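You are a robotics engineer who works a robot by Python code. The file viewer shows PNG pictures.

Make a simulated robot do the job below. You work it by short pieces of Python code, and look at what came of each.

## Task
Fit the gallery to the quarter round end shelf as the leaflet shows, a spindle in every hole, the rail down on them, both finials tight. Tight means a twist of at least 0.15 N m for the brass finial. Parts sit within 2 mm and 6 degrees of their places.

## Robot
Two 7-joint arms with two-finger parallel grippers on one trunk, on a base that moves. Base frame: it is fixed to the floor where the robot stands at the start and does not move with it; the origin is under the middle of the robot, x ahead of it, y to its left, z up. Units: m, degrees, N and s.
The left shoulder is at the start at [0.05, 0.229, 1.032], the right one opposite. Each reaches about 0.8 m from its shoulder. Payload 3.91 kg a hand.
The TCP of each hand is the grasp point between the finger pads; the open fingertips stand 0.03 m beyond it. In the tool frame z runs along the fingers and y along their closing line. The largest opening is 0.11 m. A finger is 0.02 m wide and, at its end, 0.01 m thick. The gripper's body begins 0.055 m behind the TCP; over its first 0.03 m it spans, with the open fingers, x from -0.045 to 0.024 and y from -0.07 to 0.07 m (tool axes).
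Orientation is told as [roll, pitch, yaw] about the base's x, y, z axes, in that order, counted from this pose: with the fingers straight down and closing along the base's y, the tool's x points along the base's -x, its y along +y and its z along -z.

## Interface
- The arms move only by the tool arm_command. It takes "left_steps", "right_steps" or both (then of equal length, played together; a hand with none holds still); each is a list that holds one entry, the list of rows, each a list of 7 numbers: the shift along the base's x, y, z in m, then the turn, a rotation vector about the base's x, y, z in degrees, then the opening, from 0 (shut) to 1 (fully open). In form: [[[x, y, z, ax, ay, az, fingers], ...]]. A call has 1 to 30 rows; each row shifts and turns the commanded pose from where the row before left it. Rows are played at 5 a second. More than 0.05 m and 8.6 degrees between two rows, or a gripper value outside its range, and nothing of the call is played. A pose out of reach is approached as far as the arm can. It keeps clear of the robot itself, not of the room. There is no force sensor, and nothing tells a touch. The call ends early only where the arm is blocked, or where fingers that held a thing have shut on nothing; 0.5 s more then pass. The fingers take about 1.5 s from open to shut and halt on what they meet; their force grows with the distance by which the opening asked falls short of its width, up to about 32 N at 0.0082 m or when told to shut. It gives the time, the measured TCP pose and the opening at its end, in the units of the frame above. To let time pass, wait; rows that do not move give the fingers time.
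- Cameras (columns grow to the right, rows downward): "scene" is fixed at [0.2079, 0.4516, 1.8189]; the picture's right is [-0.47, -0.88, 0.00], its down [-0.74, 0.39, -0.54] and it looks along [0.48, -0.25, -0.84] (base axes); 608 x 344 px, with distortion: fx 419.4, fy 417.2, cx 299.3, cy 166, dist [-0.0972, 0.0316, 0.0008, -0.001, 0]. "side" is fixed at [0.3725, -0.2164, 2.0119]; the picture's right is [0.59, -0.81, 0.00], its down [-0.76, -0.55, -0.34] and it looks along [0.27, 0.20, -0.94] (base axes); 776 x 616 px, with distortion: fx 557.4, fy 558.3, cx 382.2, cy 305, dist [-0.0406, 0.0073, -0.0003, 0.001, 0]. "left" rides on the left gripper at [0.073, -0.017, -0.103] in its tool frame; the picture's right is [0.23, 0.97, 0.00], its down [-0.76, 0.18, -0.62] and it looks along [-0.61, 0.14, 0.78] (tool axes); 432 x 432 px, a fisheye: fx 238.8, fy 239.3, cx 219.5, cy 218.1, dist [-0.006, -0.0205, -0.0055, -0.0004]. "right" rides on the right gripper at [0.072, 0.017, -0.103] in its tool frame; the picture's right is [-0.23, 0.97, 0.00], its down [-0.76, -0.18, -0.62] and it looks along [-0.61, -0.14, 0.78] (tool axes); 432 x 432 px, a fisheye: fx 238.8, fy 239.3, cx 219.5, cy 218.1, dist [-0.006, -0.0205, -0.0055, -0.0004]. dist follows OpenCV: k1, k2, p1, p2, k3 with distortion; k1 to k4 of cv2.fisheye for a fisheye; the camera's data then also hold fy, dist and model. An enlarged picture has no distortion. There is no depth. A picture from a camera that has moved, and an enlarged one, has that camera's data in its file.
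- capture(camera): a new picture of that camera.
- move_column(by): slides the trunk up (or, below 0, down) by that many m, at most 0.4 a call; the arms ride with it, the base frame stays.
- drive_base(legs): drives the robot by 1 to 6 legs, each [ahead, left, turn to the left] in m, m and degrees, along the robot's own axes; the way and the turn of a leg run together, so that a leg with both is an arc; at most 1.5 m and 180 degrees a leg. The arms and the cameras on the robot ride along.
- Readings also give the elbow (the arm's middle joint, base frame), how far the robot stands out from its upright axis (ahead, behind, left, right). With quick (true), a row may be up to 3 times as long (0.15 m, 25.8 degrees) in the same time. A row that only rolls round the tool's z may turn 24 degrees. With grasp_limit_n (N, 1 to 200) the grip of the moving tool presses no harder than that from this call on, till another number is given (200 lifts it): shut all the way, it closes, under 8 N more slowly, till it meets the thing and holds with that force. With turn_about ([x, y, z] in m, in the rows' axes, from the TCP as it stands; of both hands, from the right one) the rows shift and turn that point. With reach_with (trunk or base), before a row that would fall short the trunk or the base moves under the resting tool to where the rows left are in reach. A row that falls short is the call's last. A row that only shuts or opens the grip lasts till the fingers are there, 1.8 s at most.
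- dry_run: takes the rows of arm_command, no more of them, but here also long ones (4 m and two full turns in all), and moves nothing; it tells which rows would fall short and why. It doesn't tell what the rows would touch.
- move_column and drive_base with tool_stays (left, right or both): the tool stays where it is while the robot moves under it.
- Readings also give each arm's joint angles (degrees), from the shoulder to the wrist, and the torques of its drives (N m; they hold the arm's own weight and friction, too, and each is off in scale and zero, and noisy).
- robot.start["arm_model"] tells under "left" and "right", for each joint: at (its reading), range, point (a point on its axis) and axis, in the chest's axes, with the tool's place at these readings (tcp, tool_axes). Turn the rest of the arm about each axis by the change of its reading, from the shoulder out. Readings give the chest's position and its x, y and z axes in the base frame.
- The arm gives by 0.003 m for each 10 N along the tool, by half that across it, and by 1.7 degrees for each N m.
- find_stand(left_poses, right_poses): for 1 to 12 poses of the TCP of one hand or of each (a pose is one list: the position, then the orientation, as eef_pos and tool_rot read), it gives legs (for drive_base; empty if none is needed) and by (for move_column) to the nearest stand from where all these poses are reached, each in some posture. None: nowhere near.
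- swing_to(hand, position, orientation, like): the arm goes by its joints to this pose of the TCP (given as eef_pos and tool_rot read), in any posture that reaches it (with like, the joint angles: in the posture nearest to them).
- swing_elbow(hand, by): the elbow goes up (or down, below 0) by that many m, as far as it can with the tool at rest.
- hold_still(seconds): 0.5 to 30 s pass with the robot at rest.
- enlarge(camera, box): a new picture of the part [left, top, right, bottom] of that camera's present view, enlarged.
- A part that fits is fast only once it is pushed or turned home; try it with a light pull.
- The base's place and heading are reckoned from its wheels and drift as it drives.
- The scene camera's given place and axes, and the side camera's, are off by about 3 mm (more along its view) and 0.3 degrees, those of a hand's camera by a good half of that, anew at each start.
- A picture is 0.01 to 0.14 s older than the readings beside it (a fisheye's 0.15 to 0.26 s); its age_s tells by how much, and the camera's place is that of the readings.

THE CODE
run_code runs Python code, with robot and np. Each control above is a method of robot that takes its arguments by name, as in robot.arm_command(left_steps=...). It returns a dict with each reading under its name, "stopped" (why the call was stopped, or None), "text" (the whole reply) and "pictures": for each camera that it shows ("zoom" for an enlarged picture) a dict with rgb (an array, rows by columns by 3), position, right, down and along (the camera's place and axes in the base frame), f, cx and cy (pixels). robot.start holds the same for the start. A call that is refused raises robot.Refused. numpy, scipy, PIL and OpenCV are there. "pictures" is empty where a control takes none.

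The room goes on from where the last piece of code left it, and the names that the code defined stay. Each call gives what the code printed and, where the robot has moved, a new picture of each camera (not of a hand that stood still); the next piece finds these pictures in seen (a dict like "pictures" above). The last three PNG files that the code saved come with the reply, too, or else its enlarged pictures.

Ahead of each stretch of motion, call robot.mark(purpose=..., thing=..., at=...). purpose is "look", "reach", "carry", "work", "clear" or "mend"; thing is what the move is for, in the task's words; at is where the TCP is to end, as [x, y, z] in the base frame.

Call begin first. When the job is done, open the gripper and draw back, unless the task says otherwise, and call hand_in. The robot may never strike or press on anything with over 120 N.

Request:
begin()

```text
The code runs in /workdir/runs/start0.
clock: 0.0
left_eef_pos: [0.351, 0.2248, 1.1223]
left_tool_rot: [0.1, 0.0, 0.0]
left_opening: 0.11
left_joint angles: [-17.9, 137.3, 51.0, 103.0, 139.3, -98.1, 45.9]
left_joint torques: [8.8, 5.81, 3.42, -5.13, 0.03, -0.09, -0.01]
left_elbow: [0.1349, 0.43, 1.2554]
right_eef_pos: [0.4045, -0.0965, 1.1209]
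right_tool_rot: [-0.1, 0.1, 0.0]
right_opening: 0.11
right_joint angles: [118.9, 25.2, -76.8, 86.7, -62.8, 115.2, -109.1]
right_joint torques: [12.02, 2.09, 5.6, -1.15, 0.17, -0.08, -0.03]
right_elbow: [0.302, -0.3427, 1.172]
trunk travel left (down, up): [-0.252, 0.251]
robot x, y, heading: [0.0007, 0.003, 0.3]
stands out: [0.45, 0.295, 0.502, 0.411]
chest position: [0.0004, -0.0005, 1.0313]
chest axes: [[1.0, 0.0, 0.0], [0.0, 1.0, 0.0], [0.0, 0.0, 1.0]]
at 0 s; pictures: scene, right, left, side
```

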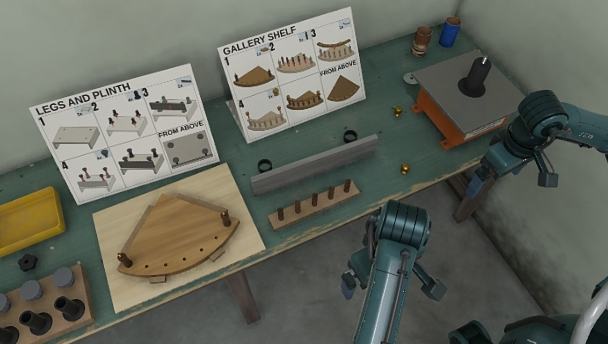

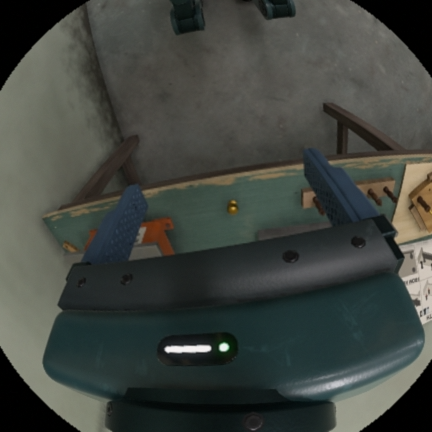

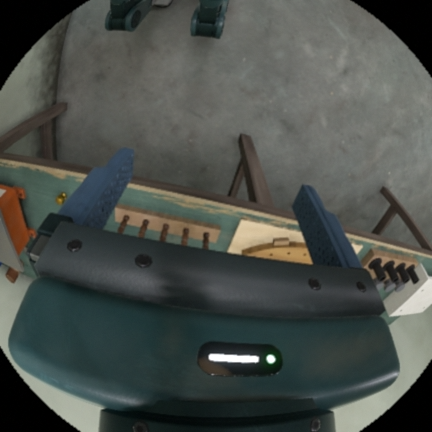

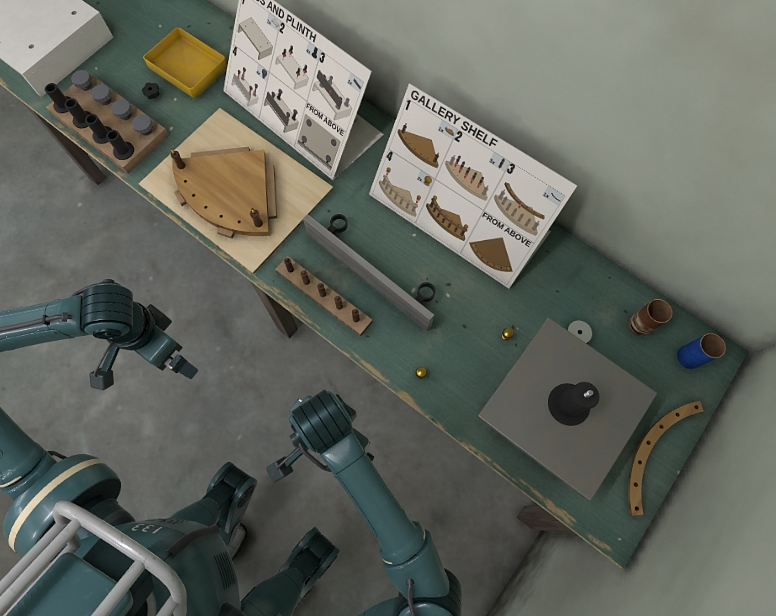

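```python
from PIL import Image
import cv2
def sv(p,name):
    Image.fromarray(p['rgb']).save(name)
print(robot.start.keys())
print(robot.start['arm_model'])
z=robot.enlarge(camera='scene',box=[210,0,375,150]); p=z['pictures']['zoom']; sv(p,'a.png'); print(p['rgb'].shape, {k:v for k,v in p.items() if k!='rgb'})
z=robot.enlarge(camera='side',box=[365,75,585,295]); p=z['pictures']['zoom']; sv(p,'b.png');print(p['rgb'].shape, {k:v for k,v in p.items() if k!='rgb'})
z=robot.enlarge(camera='side',box=[150,120,300,270]); p=z['pictures']['zoom']; sv(p,'c.png')
print({c:{k:v for k,v in robot.start['pictures'][c].items() if k!='rgb'} for c in robot.start['pictures']})
```

```text
dict_keys(['stopped', 'text', 'clock', 'left_eef_pos', 'left_tool_rot', 'left_opening', 'left_joint angles', 'left_joint torques', 'left_elbow', 'right_eef_pos', 'right_tool_rot', 'right_opening', 'right_joint angles', 'right_joint torques', 'right_elbow', 'trunk travel left (down, up)', 'robot x, y, heading', 'stands out', 'chest position', 'chest axes', 'pictures', 'arm_model'])
{'left': {'at': [-17.95, 137.35, 51.0, 103.01, 139.31, -98.1, 45.86], 'range': [[-66.0, 170.0], [-23.0, 147.0], [-147.0, 147.0], [2.0, 144.0], [-164.0, 164.0], [-115.0, 115.0], [-172.0, 172.0]], 'point': [[0.05, 0.1646, 0.0], [0.05, 0.229, 0.0], [0.0711, 0.292, 0.0651], [0.1355, 0.4276, 0.2231], [0.2096, 0.3701, 0.2517], [0.3504, 0.2254, 0.2806], [0.3505, 0.2254, 0.2256]], 'axis': [[0.0, -1.0, 0.0], [0.9514, 0.0, -0.3081], [-0.2266, -0.6775, -0.6997], [0.6079, 0.4629, -0.6451], [-0.6905, 0.7094, -0.1416], [-0.7165, -0.6975, -0.0005], [-0.0008, 0.0002, 1.0]], 'slides': [False, False, False, False, False, False, False], 'tcp': [0.3506, 0.2254, 0.0906], 'tool_axes': [[-1.0, -0.0016, -0.0008], [-0.0016, 1.0, -0.0002], [0.0008, -0.0002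, -1.0]]}, 'right': {'at': [118.92, 25.23, -76.76, 86.71, -62.78, 115.16, -109.13], 'range': [[-66.0, 170.0], [-23.0, 147.0], [-147.0, 147.0], [2.0, 144.0], [-164.0, 164.0], [-115.0, 115.0], [-172.0, 172.0]], 'point': [[0.05, -0.1646, 0.0], [0.05, -0.229, 0.0], [0.1236, -0.2686, 0.0407], [0.3005, -0.3435, 0.1437], [0.3446, -0.271, 0.1928], [0.4052, -0.0966, 0.2796], [0.4052, -0.0966, 0.2246]], 'axis': [[0.0, -1.0, 0.0], [0.4836, 0.0, -0.8753], [0.7918, -0.4262, 0.4375], [-0.5562, -0.2072, 0.8048], [0.2973, 0.8547, 0.4256], [-0.9445, 0.3285, 0.0001], [0.0001, 0.0004, -1.0]], 'slides': [False, False, False, False, False, False, False], 'tcp': [0.4052, -0.0965, 0.0896], 'tool_axes': [[-1.0, 0.0009, -0.0001], [0.0009, 1.0, 0.0004], [0.0001, 0.0004, -1.0]]}}
(346, 608, 3) {'position': array([0.2079, 0.4516, 1.8189]), 'right': array([-0.4667, -0.8844,  0.    ]), 'down': array([-0.7425,  0.3919, -0.5432]), 'along': array([ 0.4804, -0.2535, -0.8396]), 'f': 940.2, 'cx': 319.3, 'cy': 381.6, 'age_s': 0.096}
(616, 776, 3) {'position': array([ 0.3725, -0.2164,  2.0119]), 'right': array([ 0.5851, -0.811 ,  0.    ]), 'down': array([-0.7634, -0.5507, -0.3376]), 'along': array([ 0.2738,  0.1975, -0.9413]), 'f': 1544.9, 'cx': 128.2, 'cy': 643.1, 'age_s': 0.069}
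{'scene': {'position': array([0.2079, 0.4516, 1.8189]), 'right': array([-0.4667, -0.8844,  0.    ]), 'down': array([-0.7425,  0.3919, -0.5432]), 'along': array([ 0.4804, -0.2535, -0.8396]), 'f': 419.4, 'cx': 299.3, 'cy': 166.0, 'fy': 417.2, 'dist': array([-0.0972,  0.0316,  0.0008, -0.001 ,  0.    ]), 'model': 'radial', 'age_s': 0.096}, 'right': {'position': array([ 0.3326, -0.0791,  1.2233]), 'right': array([0.229 , 0.9735, 0.0013]), 'down': array([ 0.7606, -0.1798,  0.6238]), 'along': array([ 0.6074, -0.1419, -0.7816]), 'f': 238.8, 'cx': 219.5, 'cy': 218.1, 'fy': 239.3, 'dist': array([-0.006 , -0.0205, -0.0055, -0.0004]), 'model': 'fisheye', 'age_s': 0.233}, 'left': {'position': array([0.2785, 0.2084, 1.2251]), 'right': array([-2.285e-01,  9.735e-01, -7.000e-04]), 'down': array([0.7612, 0.1792, 0.6233]), 'along': array([ 0.6069,  0.1418, -0.782 ]), 'f': 238.8, 'cx': 219.5, 'cy': 218.1, 'fy': 239.3, 'dist': array([-0.006 , -0.0205, -0.0055, -0.0004]), 'model': 'fisheye', 'age_s': 0.26}, 'side': {'position': array([ 0.3725, -0.2164,  2.0119]), 'right': array([ 0.5851, -0.811 ,  0.    ]), 'down': array([-0.7634, -0.5507, -0.3376]), 'along': array([ 0.2738,  0.1975, -0.9413]), 'f': 557.4, 'cx': 382.2, 'cy': 305.0, 'fy': 558.3, 'dist': array([-0.0406,  0.0073, -0.0003,  0.001 ,  0.    ]), 'model': 'radial', 'age_s': 0.069}}
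at 0 s; pictures: a.png, b.png, c.png
```

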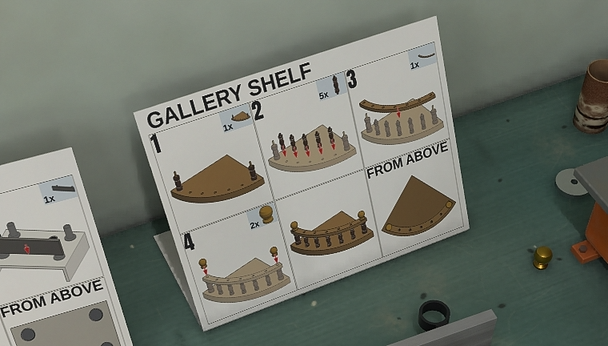

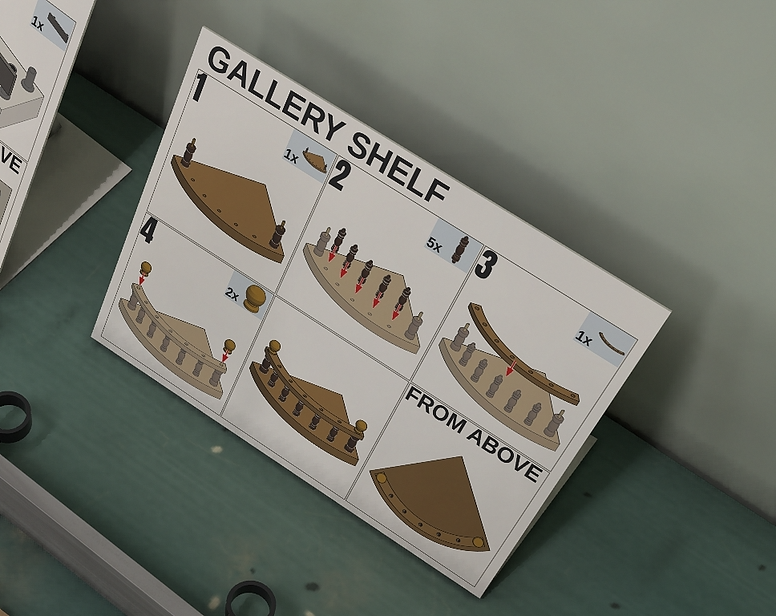

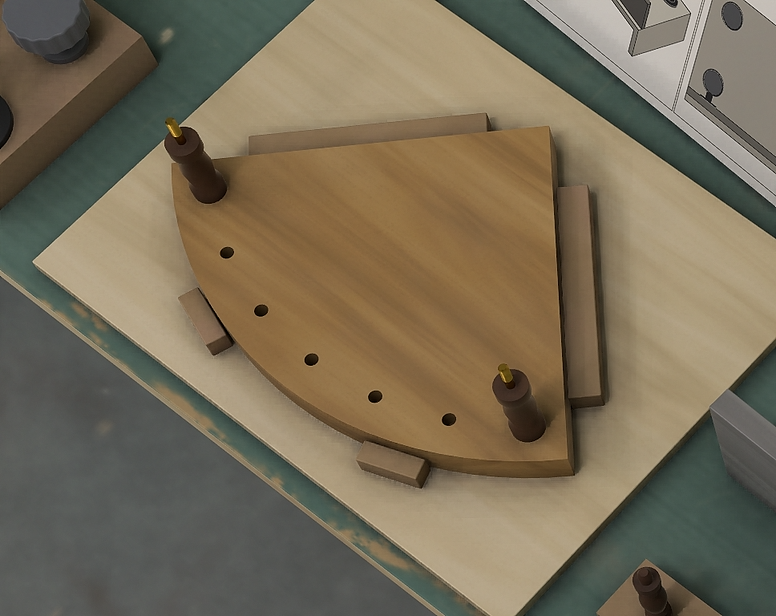

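```python
Z={}
def zoom(cam,box,name=None):
    z=robot.enlarge(camera=cam,box=list(box)); p=z['pictures']['zoom']
    if name: sv(p,name+'.png'); Z[name]=p
    return p
Z['c']=p
zoom('side',[265,245,385,340],'rack_side')
zoom('scene',[260,172,368,233],'rack_scene')
zoom('side',[590,390,750,525],'rail_side')
```

```text
at 0 s; pictures: rack_side.png, rack_scene.png, rail_side.png
```

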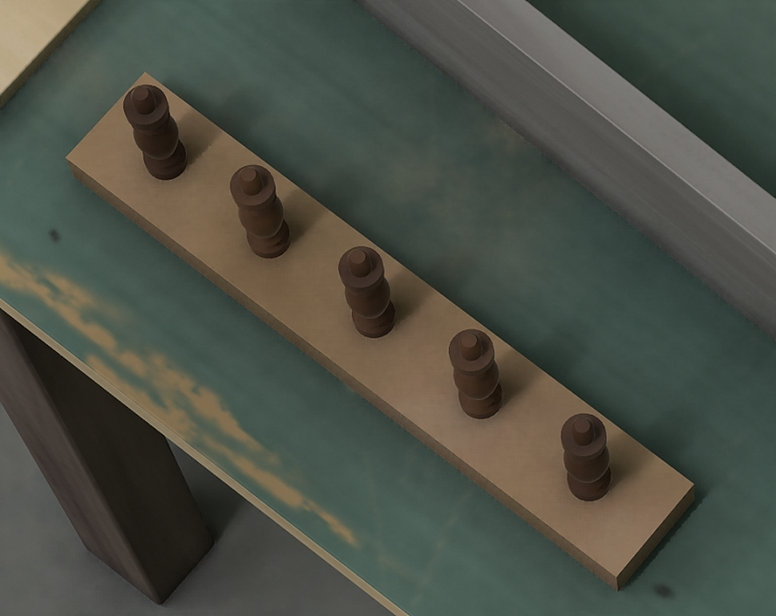

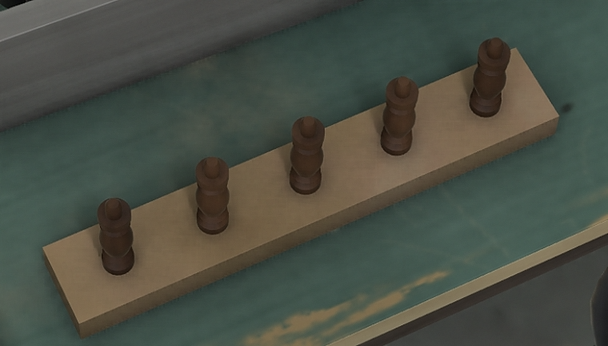

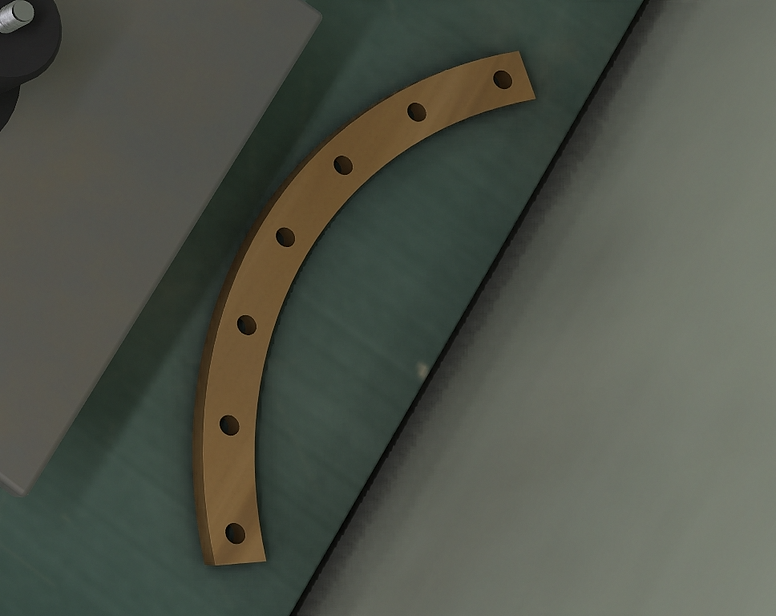

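```python
zoom('side',[440,125,520,205],'l2')
zoom('side',[490,160,570,240],'l3')
zoom('scene',[270,25,360,76],'l4')
```

```text
at 0 s; pictures: l2.png, l3.png, l4.png
```

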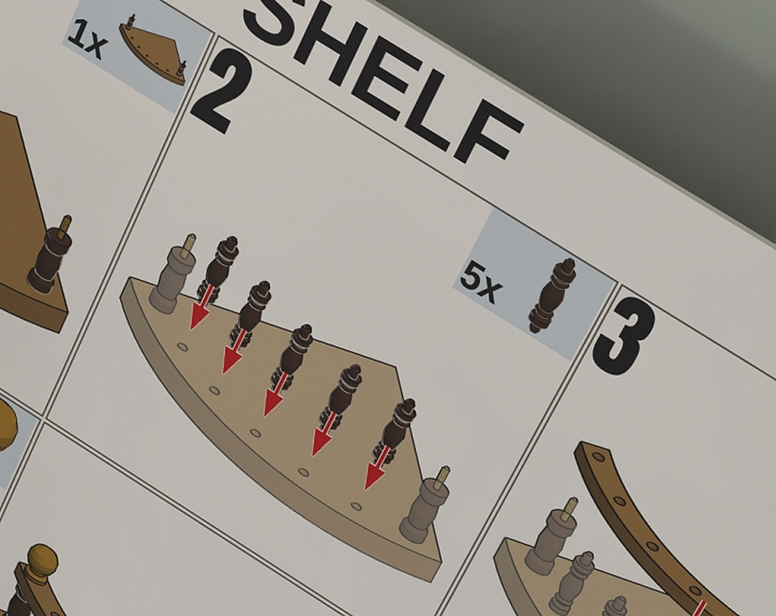

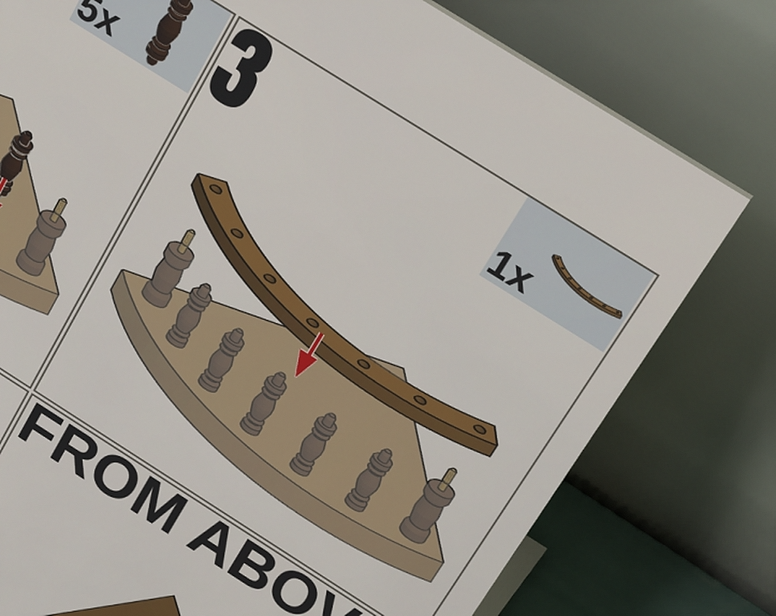

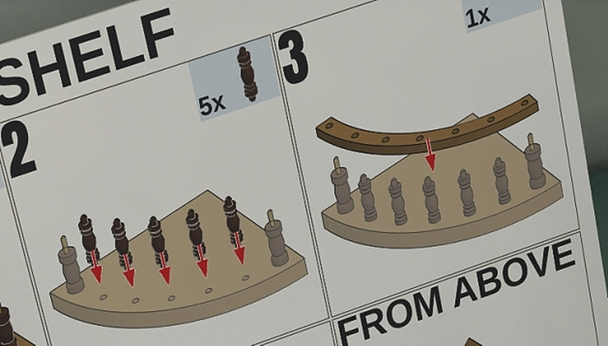

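```python
zoom('scene',[105,185,255,290],'shelf_scene')
zoom('side',[405,310,525,390],'fin_side')
zoom('scene',[365,98,445,182],'fin_scene')
```

```text
at 0 s; pictures: shelf_scene.png, fin_side.png, fin_scene.png
```

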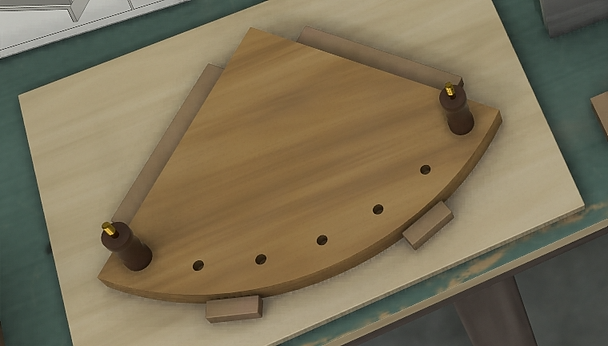

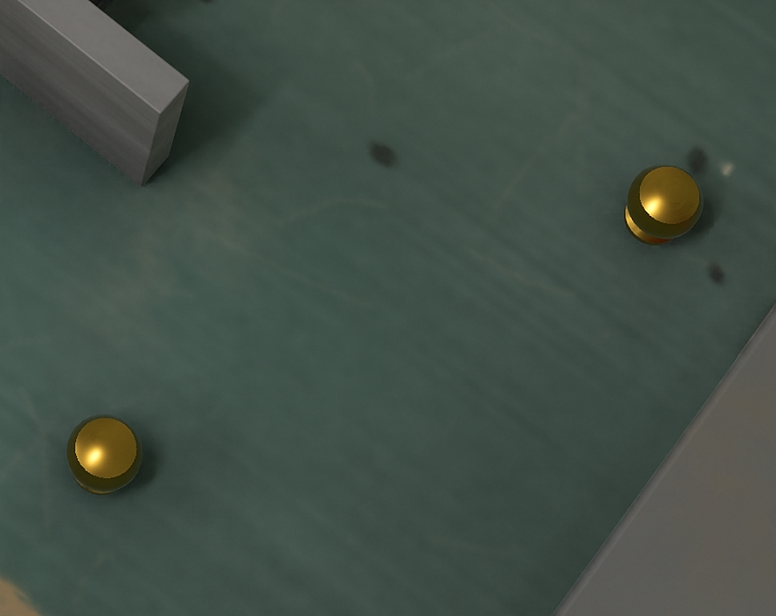

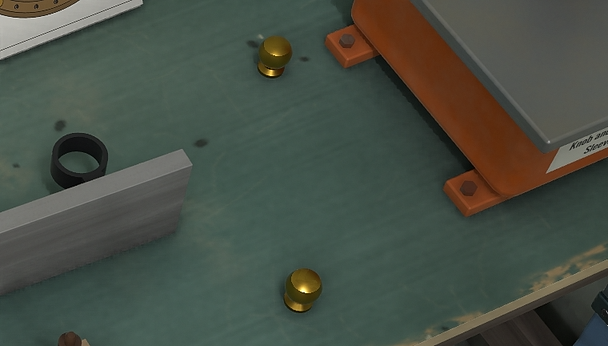

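```python
from scipy.spatial.transform import Rotation as Rot
from scipy.optimize import least_squares
np.set_printoptions(precision=4,suppress=True,linewidth=160)
def camR(p):
    R=np.array([p['right'],p['down'],p['along']],float).T
    U,S,V=np.linalg.svd(R); return U@V
def Kof(p):
    return np.array([[p['f'],0,p['cx']],[0,p.get('fy',p['f']),p['cy']],[0,0,1.]])
def ray(p,uv):
    uv=np.array(uv,float).reshape(1,1,2)
    m=p.get('model')
    if m=='fisheye': n=cv2.fisheye.undistortPoints(uv,Kof(p),np.array(p['dist'],float)).ravel()
    elif m=='radial': n=cv2.undistortPoints(uv,Kof(p),np.array(p['dist'],float)).ravel()
    else: n=((uv.ravel()-[p['cx'],p['cy']])/p['f'])
    d=camR(p)@np.array([n[0],n[1],1]); return np.array(p['position'],float), d/np.linalg.norm(d)
def proj(p,X):
    X=np.atleast_2d(np.array(X,float)); c=(X-p['position'])@camR(p)
    m=p.get('model')
    if m=='fisheye': return cv2.fisheye.projectPoints(c.reshape(-1,1,3),np.zeros(3),np.zeros(3),Kof(p),np.array(p['dist'],float))[0].reshape(-1,2)
    if m=='radial': return cv2.projectPoints(c.reshape(-1,1,3),np.zeros(3),np.zeros(3),Kof(p),np.array(p['dist'],float))[0].reshape(-1,2)
    return c[:,:2]/c[:,2:]*p['f']+[p['cx'],p['cy']]
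def tri(obs):
    A=np.zeros((3,3));b=np.zeros(3);rs=[ray(p,uv) for p,uv in obs]
    for o,d in rs:
        M=np.eye(3)-np.outer(d,d);A+=M;b+=M@o
    X=np.linalg.solve(A,b)
    return X,[round(float(np.linalg.norm(np.cross(X-o,d)))*1000,2) for o,d in rs]
def onz(p,uv,z):
    o,d=ray(p,uv); return o+d*(z-o[2])/d[2]
def darkc(p,uv,r=12,ch=0):
    im=p['rgb'][:,:,ch].astype(float);u,v=int(round(uv[0])),int(round(uv[1]))
    s=im[v-r:v+r+1,u-r:u+r+1]; bg=np.median(np.r_[s[0],s[-1],s[:,0],s[:,-1]])
    m=(s<bg*0.72).astype(np.uint8)
    n,lab,st,ce=cv2.connectedComponentsWithStats(m); l=lab[r,r]
    return ce[l]+[u-r,v-r],st[l]
hs=[(227,252),(261,310),(311,359),(375,396),(448,419)]
hc=[(198,265),(261,259),(322,240),(378,209),(425,169)]
for a,b in zip(hs,hc):
    a,sa=darkc(Z['c'],a);b,sb=darkc(Z['shelf_scene'],b,9)
    print(a,sa,b,sb,tri([(Z['c'],a),(Z['shelf_scene'],b)]))
print('stud tops')
print(tri([(Z['c'],(170,121)),(Z['shelf_scene'],(106,227))]),tri([(Z['c'],(503,368)),(Z['shelf_scene'],(449,86))]))
print('post tops')
print(tri([(Z['c'],(180.5,141)),(Z['shelf_scene'],(114.5,235))]),tri([(Z['c'],(509.5,385)),(Z['shelf_scene'],(452,97))]))
print('corner',tri([(Z['c'],(549,126)),(Z['shelf_scene'],(251,27))]),tri([(Z['c'],(568,459)),(Z['shelf_scene'],(499,110))]))
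print('board',tri([(Z['c'],(33,262)),(Z['shelf_scene'],(251,27))]))
print('spindles')
for a,b in zip([(142,95),(250,176),(359,257),(470,340),(583,425)],[(114,205),(211,164),(309,123),(403,84),(495,45)]):
    print(tri([(Z['rack_side'],a),(Z['rack_scene'],b)]))
print('rack')
for a,b in zip([(146,72),(66,157),(616,576),(695,485)],[(42,247),(79,323),(560,115),(515,47)]):
    print(tri([(Z['rack_side'],a),(Z['rack_scene'],b)]))
print(tri([(Z['rack_side'],(617,591)),(Z['rack_scene'],(556,133))]))
print('fin')
print(tri([(Z['fin_side'],(104.5,452)),(Z['fin_scene'],(303,286))]),tri([(Z['fin_side'],(665,202)),(Z['fin_scene'],(275,52))]))
print({k:(v['f'],v['cx'],v['cy']) for k,v in Z.items()})
```

```text
[226.4656 252.3206] [  5   7  14  12 131] [197.8556 265.0778] [ 4  4 11 11 90] (array([0.6985, 0.6282, 0.8106]), [1.58, 1.58])
[260.6304 310.1594] [  5   6  14  13 138] [260.3587 258.9783] [ 3  4 12 11 92] (array([0.6805, 0.5836, 0.8107]), [1.61, 1.61])
[310.8841 359.1812] [  5   6  15  13 138] [321.5747 239.6092] [ 4  4 11 10 87] (array([0.6731, 0.5361, 0.8109]), [1.58, 1.58])
[374.6312 396.1986] [  5   6  14  13 141] [377.6024 209.012 ] [ 4  4 10 11 83] (array([0.6765, 0.4881, 0.811 ]), [1.67, 1.67])
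[448.4653 419.0625] [  6   6  14  13 144] [424.9268 169.1463] [ 4  5 11 10 82] (array([0.6907, 0.4422, 0.8111]), [1.66, 1.66])
stud tops
(array([0.7264, 0.6683, 0.8783]), [2.3, 2.3]) (array([0.7148, 0.4004, 0.8799]), [2.05, 2.05])
post tops
(array([0.726 , 0.668 , 0.8606]), [1.46, 1.46]) (array([0.7146, 0.4008, 0.8607]), [1.77, 1.77])
corner (array([0.8845, 0.5264, 0.8105]), [1.77, 1.77]) (array([0.7122, 0.368 , 0.8096]), [1.84, 1.84])
board (array([0.5871, 0.4751, 1.1776]), [46.88, 46.88])
spindles
(array([0.6689, 0.2653, 0.8557]), [2.16, 2.16])
(array([0.6674, 0.2157, 0.8544]), [2.0, 2.0])
(array([0.6649, 0.1655, 0.8558]), [2.38, 2.38])
(array([0.6629, 0.1158, 0.8554]), [2.53, 2.53])
(array([0.661 , 0.066 , 0.8552]), [2.45, 2.45])
rack
(array([0.6924, 0.2945, 0.7971]), [1.87, 1.87])
(array([0.6482, 0.2963, 0.798 ]), [2.03, 2.03])
(array([0.6368, 0.0366, 0.8002]), [2.23, 2.23])
(array([0.6813, 0.0345, 0.7978]), [1.73, 1.73])
(array([0.6364, 0.0367, 0.7824]), [2.26, 2.26])
fin
(array([ 0.6447, -0.1257,  0.8001]), [2.2, 2.2]) (array([ 0.834 , -0.2349,  0.8006]), [2.01, 2.01])
{'c': (2260.3, 1031.5, 757.6), 'rack_side': (3594.1, 757.9, 388.5), 'rack_scene': (2349.8, 220.6, -33.8), 'rail_side': (2467.4, -905.5, -378.2), 'l2': (4249.0, -360.6, 1377.9), 'l3': (4253.5, -744.6, 1111.5), 'l4': (2747.9, 198.9, 941.6), 'shelf_scene': (1332.6, 691.1, -60.8), 'fin_side': (3591.6, -147.0, 17.4), 'fin_scene': (1690.2, -127.1, 279.9)}
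at 0 s; pictures: none, as the robot has not moved
```

```python
S0=robot.start['pictures']
rh=[(502,79),(416,111),(343,165),(285,237),(246,325),(229,425),(235,533)]
RH=[]
for a in rh:
    X=onz(Z['rail_side'],a,0.794);RH.append(X);print(X)
RH=np.array(RH);print(np.linalg.norm(np.diff(RH,axis=0),axis=1),np.linalg.norm(RH[0]-RH[-1]))
for a in [(519,51),(536,98),(214,565),(266,560)]: print('railcorner',onz(Z['rail_side'],a,0.794))
for nm,a,z in [('bench FR',(624,568),0.782),('bench BR',(748,352),0.782),('front',(140,195),0.782),('leg',(290,336),0),('wall',(540,535),0),('wall',(492,615),0),('wheel',(232,463),0.15),('wheel',(320,530),0.15)]:
    print(nm,onz(S0['side'],a,z))
for a,b in [((479,415),(464,133)),((548,319),(412,73)),((589,393),(485,59))]:
    print('sander',tri([(S0['side'],a),(S0['scene'],b)]))
for a in [(591,499),(657,393)]: print('sander',onz(S0['side'],a,0.90))
zoom('side',[60,270,220,400],'g1')
zoom('scene',[450,85,600,205],'g2')
zoom('side',[0,330,480,616],'g3')
```

```text
[ 0.938  -0.6618  0.794 ]
[ 0.8989 -0.6344  0.794 ]
[ 0.8543 -0.617   0.794 ]
[ 0.8069 -0.6096  0.794 ]
[ 0.759  -0.6131  0.794 ]
[ 0.7135 -0.6273  0.794 ]
[ 0.6722 -0.6514  0.794 ]
[0.0477 0.0479 0.048  0.048  0.0477 0.0478] 0.26597292911973663
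railcorner [ 0.9556 -0.6627  0.794 ]
railcorner [ 0.9391 -0.6794  0.794 ]
railcorner [ 0.654  -0.6499  0.794 ]
railcorner [ 0.67   -0.6684  0.794 ]
bench FR [ 0.5576 -0.688   0.782 ]
bench BR [ 1.1308 -0.7107  0.782 ]
front [0.6099 0.7166 0.782 ]
leg [0.6541 0.4149 0.    ]
wall [ 0.6018 -0.7059  0.    ]
wall [ 0.3025 -0.704   0.    ]
wheel [0.1884 0.2515 0.15  ]
wheel [ 0.1962 -0.1038  0.15  ]
sander (array([ 0.6142, -0.2745,  0.913 ]), [3.44, 3.44])
sander (array([ 0.8672, -0.2841,  0.9139]), [1.32, 1.32])
sander (array([ 0.7354, -0.4067,  1.0313]), [2.73, 2.73])
sander [ 0.6107 -0.5336  0.9   ]
sander [ 0.8679 -0.5446  0.9   ]
at 0 s; pictures: g1.png, g2.png, g3.png
```

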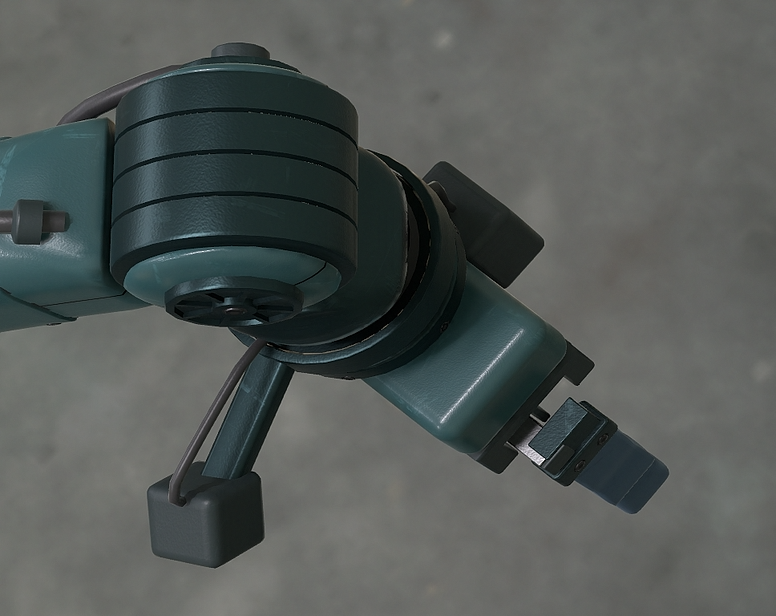

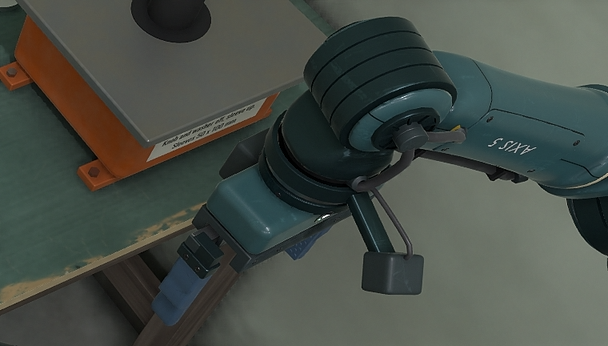

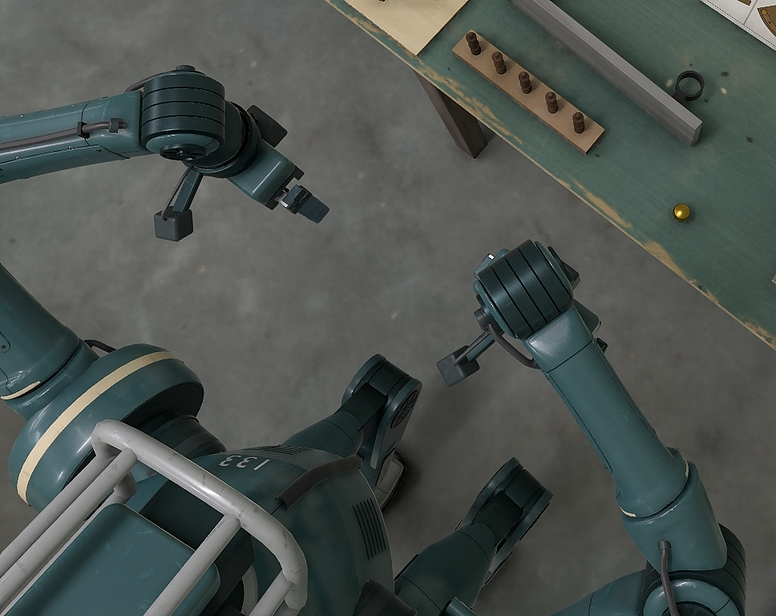

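```python
print('knees',tri([(S0['side'],(228,463)),(S0['left'],(218,38)),(S0['right'],(295,14))]),tri([(S0['side'],(337,548)),(S0['left'],(107,29)),(S0['right'],(176,34))]))
zoom('side',[470,440,690,615],'w1')
zoom('left',[60,110,380,330],'w2')
zoom('right',[0,0,300,300],'w3')
P=[[0.6689,0.2653,0.85,0,0,0],[0.661,0.066,0.85,0,0,0],[0.6985,0.6282,0.86,0,0,0],[0.6985,0.6282,0.93,0,0,0]]
print(robot.find_stand(left_poses=P)['text'])
print(robot.find_stand(right_poses=[[0.807,-0.61,0.812,0,0,0],[0.807,-0.61,1.1,0,0,0]])['text'])
print(robot.find_stand(right_poses=[[0.673,0.536,0.89,0,0,90]])['text'])
print(robot.find_stand(right_poses=[[0.673,0.536,0.89,0,0,90],[0.834,-0.235,0.82,0,0,0]])['text'])
```

```text
knees (array([0.2116, 0.1872, 0.4479]), [1.66, 1.13, 1.39]) (array([ 0.2125, -0.1854,  0.4365]), [2.39, 3.9, 2.3])
legs: [[0.3, 0.075, 0.0]]
by: 0.0
legs: [[0.375, -0.225, 0.0]]
by: 0.0
legs: [[0.3, 0.45, 0.0]]
by: 0.0
legs: [[0.3, 0.15, 0.0], [0.0, 0.0, 60.0]]
by: 0.0
at 0 s; pictures: scene, side, w1.png, w2.png, w3.png
```

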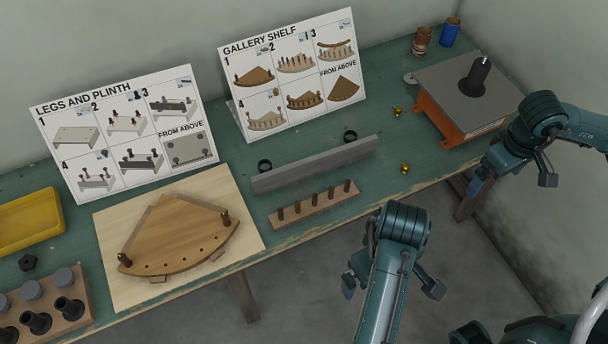

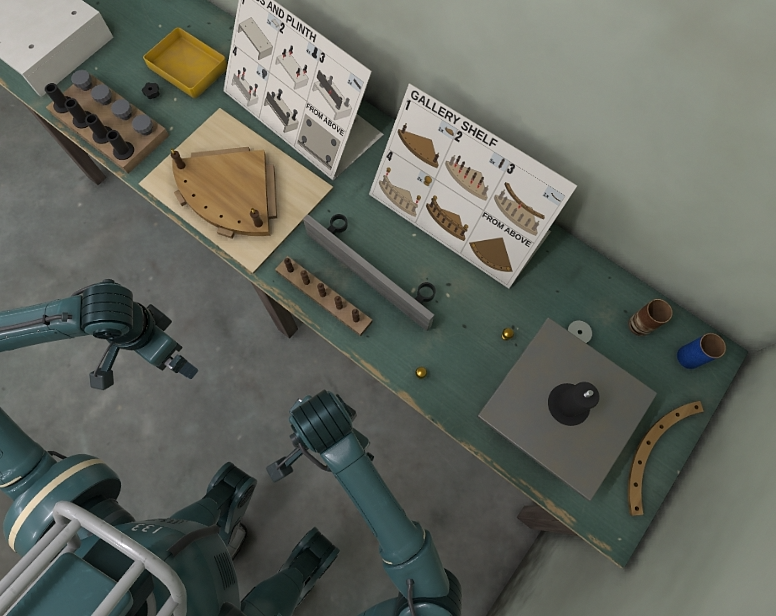

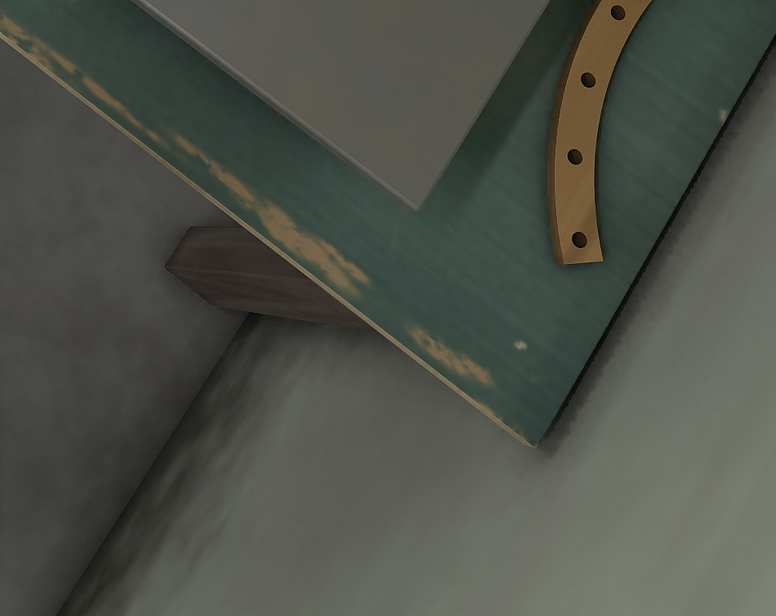

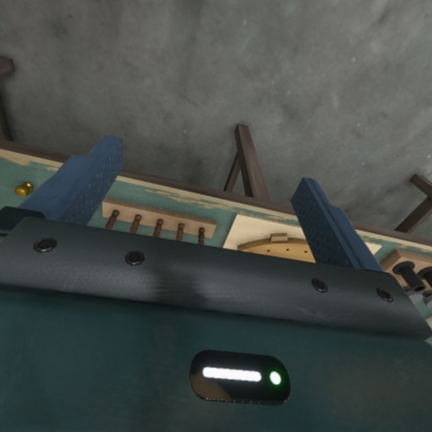

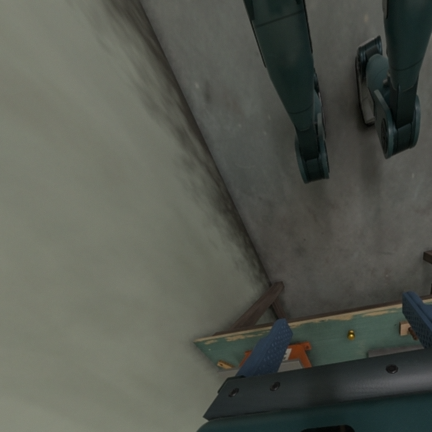

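```python
for a in [(57,615),(250,314)]: print(onz(Z['w1'],a,0))
for a in [(165,267),(190,226),(210,305)]: print('leg',onz(Z['w1'],a,0))
print('sander',onz(Z['w1'],(416,207),0.913),onz(Z['w1'],(549,0),0.913),onz(Z['rail_side'],(321,15),0.913))
print('bench',onz(Z['w1'],(537,445),0.782),onz(Z['w1'],(775,35),0.782))
zoom('left',[40,135,150,245],'f1')
zoom('left',[275,175,385,285],'f2')
zoom('scene',[455,160,505,205],'f3')
```

```text
[ 0.2824 -0.6889  0.    ]
[ 0.6156 -0.7033  0.    ]
leg [ 0.6038 -0.6129  0.    ]
leg [ 0.6513 -0.6133  0.    ]
leg [ 0.5997 -0.6671  0.    ]
sander [ 0.6057 -0.5286  0.913 ] [ 0.748  -0.5364  0.913 ] [ 0.8617 -0.5404  0.913 ]
bench [ 0.558  -0.6875  0.782 ] [ 0.8569 -0.7003  0.782 ]
at 0 s; pictures: f1.png, f2.png, f3.png
```

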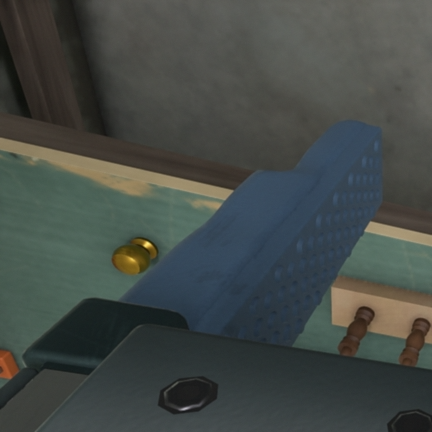

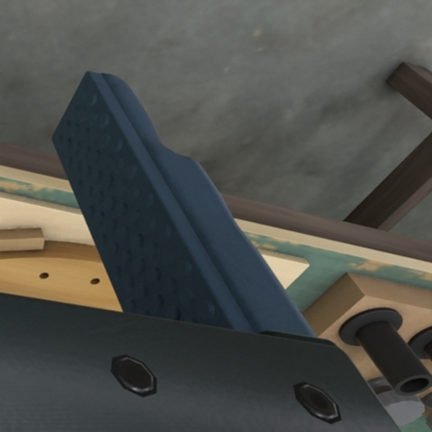

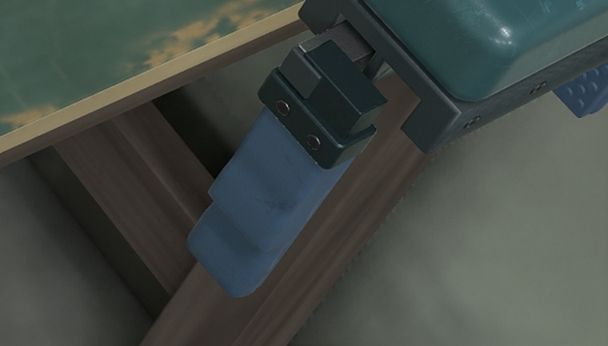

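```python
robot.mark(purpose='reach',thing='spindle',at=[0.669,0.265,0.846])
r=robot.drive_base(legs=[[0.27,0.12,0]])
print(r['text'])
last=r
```

```text
clock: 2.3
left_eef_pos: [0.6228, 0.3476, 1.1229]
left_tool_rot: [-0.1, 0.0, 0.5]
left_opening: 0.11
left_joint angles: [-17.9, 137.4, 51.0, 103.0, 139.3, -98.1, 45.9]
left_joint torques: [9.12, 6.22, 3.48, -5.14, 0.07, -0.04, 0.0]
left_elbow: [0.4078, 0.546, 1.2565]
right_eef_pos: [0.6796, 0.0277, 1.1201]
right_tool_rot: [0.1, -0.1, 0.3]
right_opening: 0.11
right_joint angles: [118.9, 25.2, -76.8, 86.7, -62.8, 115.2, -109.1]
right_joint torques: [12.2, 2.44, 5.66, -1.11, 0.15, -0.08, -0.02]
right_elbow: [0.5743, -0.219, 1.1765]
trunk travel left (down, up): [-0.252, 0.251]
robot x, y, heading: [0.2766, 0.1187, 0.3]
stands out: [0.45, 0.295, 0.502, 0.411]
chest position: [0.2727, 0.122, 1.031]
chest axes: [[1.0, 0.0062, -0.0003], [-0.0062, 1.0, -0.0001], [0.0003, 0.0001, 1.0]]
at 2 s; pictures: scene, right, left, side
```

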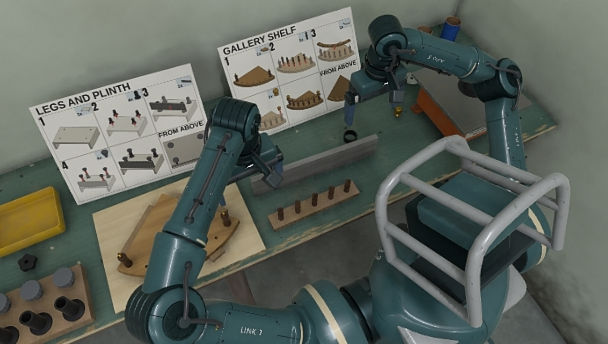

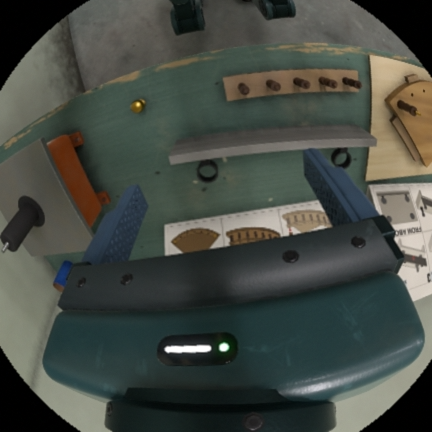

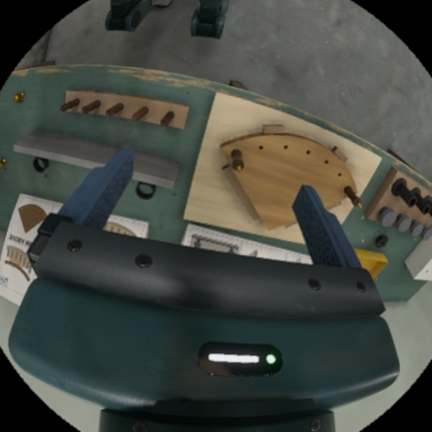

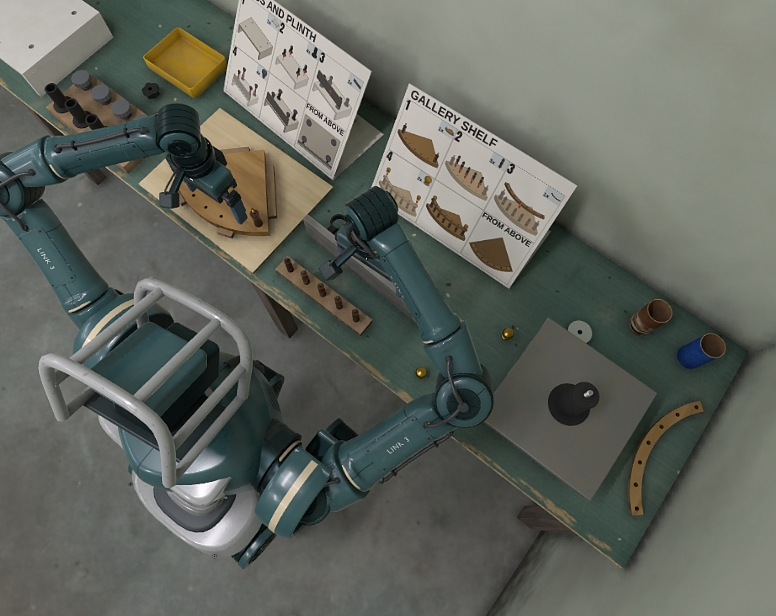

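```python
R1=last; S1=dict(seen)
zoom('left',[250,115,340,195],'L1_holes')
zoom('left',[55,75,190,150],'L1_rack')
zoom('right',[225,50,365,120],'R1_rack')
for k in ['L1_holes','L1_rack','R1_rack']: print({a:b for a,b in Z[k].items() if a!='rgb'})
print({a:b for a,b in seen['left'].items() if a!='rgb'})
c=robot.capture(camera='left'); print(c['text']); print({a:b for a,b in c['pictures']['left'].items() if a!='rgb'})
```

```text
{'position': array([0.5496, 0.3302, 1.2246]), 'right': array([-0.2344,  0.9722, -0.0012]), 'down': array([0.7593, 0.1838, 0.6242]), 'along': array([ 0.6071,  0.1454, -0.7812]), 'f': 915.5, 'cx': -118.3, 'cy': 494.9, 'age_s': 0.238}
{'position': array([0.5496, 0.3302, 1.2246]), 'right': array([-0.2344,  0.9722, -0.0012]), 'down': array([0.7593, 0.1838, 0.6242]), 'along': array([ 0.6071,  0.1454, -0.7812]), 'f': 481.9, 'cx': 493.4, 'cy': 501.0, 'age_s': 0.238}
{'position': array([0.6062, 0.042 , 1.2237]), 'right': array([ 0.2207,  0.9754, -0.0003]), 'down': array([ 0.7634, -0.1725,  0.6225]), 'along': array([ 0.6071, -0.1376, -0.7826]), 'f': 478.4, 'cx': -12.0, 'cy': 575.8, 'age_s': 0.21}
{'position': array([0.5496, 0.3302, 1.2246]), 'right': array([-0.2344,  0.9722, -0.0012]), 'down': array([0.7593, 0.1838, 0.6242]), 'along': array([ 0.6071,  0.1454, -0.7812]), 'f': 238.8, 'cx': 219.5, 'cy': 218.1, 'fy': 239.3, 'dist': array([-0.006 , -0.0205, -0.0055, -0.0004]), 'model': 'fisheye', 'age_s': 0.238}
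taken
{'position': array([0.5496, 0.3302, 1.2246]), 'right': array([-0.2344,  0.9722, -0.0012]), 'down': array([0.7593, 0.1838, 0.6242]), 'along': array([ 0.6071,  0.1454, -0.7812]), 'f': 238.8, 'cx': 219.5, 'cy': 218.1, 'fy': 239.3, 'dist': array([-0.006 , -0.0205, -0.0055, -0.0004]), 'model': 'fisheye', 'age_s': 0.238}
at 2 s; pictures: L1_holes.png, L1_rack.png, R1_rack.png
```

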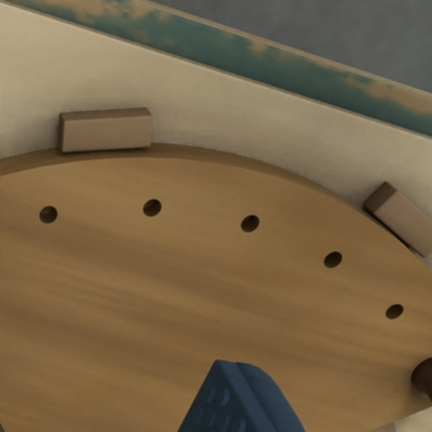

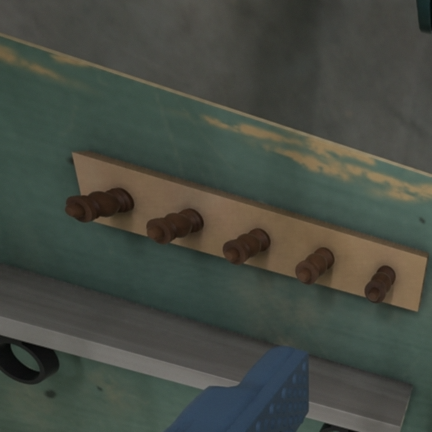

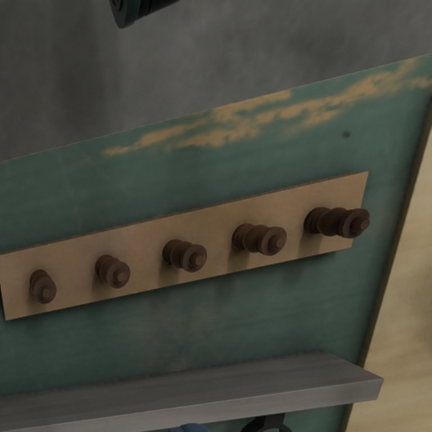

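```python
hl=[(394,311),(333,259),(250,223),(152,207),(48,214)]
for a in hl:
    a,s=darkc(Z['L1_holes'],a,14);print(a,onz(Z['L1_holes'],a,0.811))
for a in [(427,258),(418,310),(72,152)]: print('rack L',onz(Z['L1_rack'],a,0.798))
for a in [(368,171),(352,249),(6,320)]: print('rack R',onz(Z['R1_rack'],a,0.798))
for a in [(364,222),(275,243),(197,259),(121,275),(45,293)]: print('pin R',onz(Z['R1_rack'],a,0.8555))
for a in [(372,294),(303,274),(229,254),(154,233),(72,210)]: print('pin L',onz(Z['L1_rack'],a,0.8555))

R0=np.diag([-1.,1,-1])
def RR(rpy): return Rot.from_euler('xyz',rpy,degrees=True)
def toolR(rpy): return RR(rpy).as_matrix()@R0
AM=robot.start['arm_model']
def fk(h,q):
    m=AM[h];T=np.eye(4);pts=[]
    for i in range(7):
        a=np.array(m['axis'][i]);a=a/np.linalg.norm(a);p=np.array(m['point'][i])
        pts.append((T@np.r_[p,1])[:3])
        R=Rot.from_rotvec(a*np.radians(q[i]-m['at'][i])).as_matrix()
        A=np.eye(4);A[:3,:3]=R;A[:3,3]=p-R@p;T=T@A
    return (T@np.r_[m['tcp'],1])[:3],T[:3,:3]@np.array(m['tool_axes']).T,np.array(pts)
for h in ['left','right']:
    p,R,_=fk(h,last[h+'_joint angles']);C=np.array(last['chest axes']).T
    print(C@p+last['chest position'],last[h+'_eef_pos'])
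    pc=S1[h];Rt=toolR(last[h+'_tool_rot']);print(Rt.T@(pc['position']-last[h+'_eef_pos']),Rt.T@camR(pc))
    pc=S0[h];Rt=toolR(robot.start[h+'_tool_rot']);print(Rt.T@(pc['position']-robot.start[h+'_eef_pos']),Rt.T@camR(pc))
```

```text
[394.0693 310.9653] [0.697  0.6277 0.811 ]
[332.6104 259.1558] [0.6795 0.5833 0.811 ]
[249.6204 223.0612] [0.6725 0.5361 0.811 ]
[151.8594 207.3516] [0.6763 0.4887 0.811 ]
[ 47.9637 214.3306] [0.6907 0.4431 0.811 ]
rack L [0.6494 0.2986 0.798 ]
rack L [0.6918 0.2972 0.798 ]
rack L [0.6403 0.0402 0.798 ]
rack R [0.6506 0.2966 0.798 ]
rack R [0.6955 0.2965 0.798 ]
rack R [0.6853 0.0387 0.798 ]
pin R [0.6702 0.2661 0.8555]
pin R [0.6693 0.2139 0.8555]
pin R [0.6672 0.1661 0.8555]
pin R [0.6653 0.1179 0.8555]
pin R [0.6645 0.0678 0.8555]
pin L [0.6692 0.2674 0.8555]
pin L [0.667  0.2185 0.8555]
pin L [0.6658 0.1685 0.8555]
pin L [0.6641 0.1202 0.8555]
pin L [0.6624 0.07   0.8555]
[0.6219 0.3495 1.1218] [0.6228, 0.3476, 1.1229]
[ 0.0733 -0.0169 -0.1017] [[ 0.2259 -0.7609 -0.6083]
 [ 0.9742  0.1761  0.1415]
 [-0.0005 -0.6246  0.781 ]]
[ 0.0725 -0.0162 -0.1028] [[ 0.2285 -0.7612 -0.6069]
 [ 0.9735  0.1802  0.1405]
 [ 0.0025 -0.623   0.7823]]
[0.6786 0.028  1.1202] [0.6796, 0.0277, 1.1201]
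[ 0.0731  0.0149 -0.1037] [[-0.2258 -0.7635 -0.605 ]
 [ 0.9742 -0.1754 -0.1421]
 [ 0.0024 -0.6215  0.7834]]
[ 0.0721  0.0172 -0.1023] [[-0.229  -0.7595 -0.6088]
 [ 0.9734 -0.1809 -0.1405]
 [-0.0034 -0.6248  0.7808]]
at 2 s; pictures: none, as the robot has not moved
```

```python
CMD={'left':dict(p=np.array([0.6223,0.3480,1.1221]),R=RR([0,0,0.38]),o=1.0),
     'right':dict(p=np.array([0.6788,0.0270,1.1205]),R=RR([0,0,0.36]),o=1.0)}
def plan(h,wps,vmax=0.04,wmax=7.0,acc=0.012,vend=None,blend=0.03,n=None):
    """wps: list of (pos, rpy or None, opening or None). Rounded path, eased speed."""
    c=CMD[h];P=[c['p']];Rs=[c['R']];O=[c['o']]
    for w in wps:
        P.append(np.array(w[0],float));Rs.append(Rs[-1] if w[1] is None else (w[1] if isinstance(w[1],Rot) else RR(w[1])));O.append(O[-1] if w[2] is None else w[2])
    P=np.array(P)
    seg=[max(np.linalg.norm(P[i+1]-P[i]),np.degrees((Rs[i+1]*Rs[i].inv()).magnitude())/wmax*vmax,1e-5) for i in range(len(P)-1)]
    s=np.r_[0,np.cumsum(seg)];L=s[-1]
    def lin(t): return np.array([np.interp(t,s,P[:,k]) for k in range(3)])
    def pos(t):
        for i in range(1,len(P)-1):
            b=min(blend,seg[i-1]/2,seg[i]/2)
            if abs(t-s[i])<b:
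                u=(t-s[i]+b)/(2*b);return (1-u)**2*lin(s[i]-b)+2*u*(1-u)*P[i]+u*u*lin(s[i]+b)
        return lin(t)
    from scipy.spatial.transform import Slerp
    sl=Slerp(s,Rot.concatenate(Rs))
    def prof(N):
        k=np.arange(N);return np.minimum(np.minimum((k+0.7)*acc,(N-k-0.3)*(vend or acc)),vmax)
    N=1
    while prof(N).sum()<L: N+=1
    if n: N=max(N,n)
    v=prof(N);ts=np.minimum(np.cumsum(v)/v.sum()*L,L)
    return [(pos(t),sl(t),float(np.interp(t,s,O))) for t in ts]
def torows(h,path):
    c=CMD[h];p,R=c['p'],c['R'];rows=[]
    for q,Q,o in path:
        rows.append([float(x) for x in np.r_[q-p,(Q*R.inv()).as_rotvec(degrees=True),min(1,max(0,o))]]);p,R=q,Q
    return rows
LOG=[]
def show(r,hs):
    for h in hs:
        print(h,'pos',r[h+'_eef_pos'],'rot',r[h+'_tool_rot'],'open',r[h+'_opening'],'err mm',np.round((np.array(r[h+'_eef_pos'])-CMD[h]['p'])*1000,1),'q',r[h+'_joint angles'],'tau',r[h+'_joint torques'],'elbow',r[h+'_elbow'])
    print('t',r['clock'],'stopped',r['stopped'],'chest',r['chest position'])
def play(paths,dry=False,quiet=False,**kw):
    global last
    N=max(len(v) for v in paths.values())
    paths={h:list(v)+[v[-1]]*(N-len(v)) for h,v in paths.items()}
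    if dry:
        print(robot.dry_run(**{h+'_steps':[torows(h,v[:30])] for h,v in paths.items()})['text']);return
    for i in range(0,N,30):
        r=robot.arm_command(**{h+'_steps':[torows(h,v[i:i+30])] for h,v in paths.items()},**kw)
        for h,v in paths.items():
            e=v[i:i+30][-1];CMD[h]=dict(p=np.array(e[0]),R=e[1],o=e[2])
        last=r;LOG.append((r,{h:dict(CMD[h]) for h in CMD}))
        if r['stopped']:
            print('STOPPED',r['text']);raise RuntimeError('stopped')
    if not quiet: show(r,paths.keys())
    return r
pl=plan('left',[([0.669,0.267,0.96],[0,0,0],0.28),([0.669,0.267,0.905],None,None)])
pr=plan('right',[([0.63,-0.15,1.13],None,None)],n=len(pl))
play({'left':pl,'right':pr},dry=True);print(len(pl))
robot.mark(purpose='reach',thing='spindle',at=[0.669,0.267,0.846])
r=play({'left':pl,'right':pr})
print(r['pictures'].keys())
zoom('left',[170,110,270,210],'L2_sp')
zoom('left',[60,40,300,220],'L2_rack')
print({a:b for a,b in Z['L2_sp'].items() if a!='rgb'})
```

```text
every row is in reach
9
left pos [0.6712, 0.2674, 0.9034] rot [0.1, -0.3, 0.0] open 0.031 err mm [ 2.2  0.4 -1.6] q [-49.2, 145.8, 53.3, 114.7, 116.9, -68.3, 64.2] tau [13.52, 0.82, 4.39, -3.55, 0.09, -0.05, -0.04] elbow [0.5288, 0.5125, 1.1951]
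right pos [0.6293, -0.1517, 1.132] rot [0.2, 0.0, 0.4] open 0.11 err mm [-0.7 -1.7  2. ] q [143.8, 54.6, -103.4, 100.1, -53.0, 114.3, -130.0] tau [8.48, -3.07, 5.13, -1.67, 0.1, -0.01, 0.02] elbow [0.4436, -0.3451, 1.1885]
t 4.4 stopped None chest [0.2729, 0.1221, 1.0315]
dict_keys([])
{'position': array([0.5981, 0.2499, 1.0073]), 'right': array([-0.2293,  0.9734,  0.0024]), 'down': array([0.7583, 0.1771, 0.6274]), 'along': array([ 0.6103,  0.1457, -0.7787]), 'f': 936.5, 'cx': 213.7, 'cy': 463.7, 'age_s': 0.232}
at 4 s; pictures: scene, right, left, side, L2_sp.png, L2_rack.png
```

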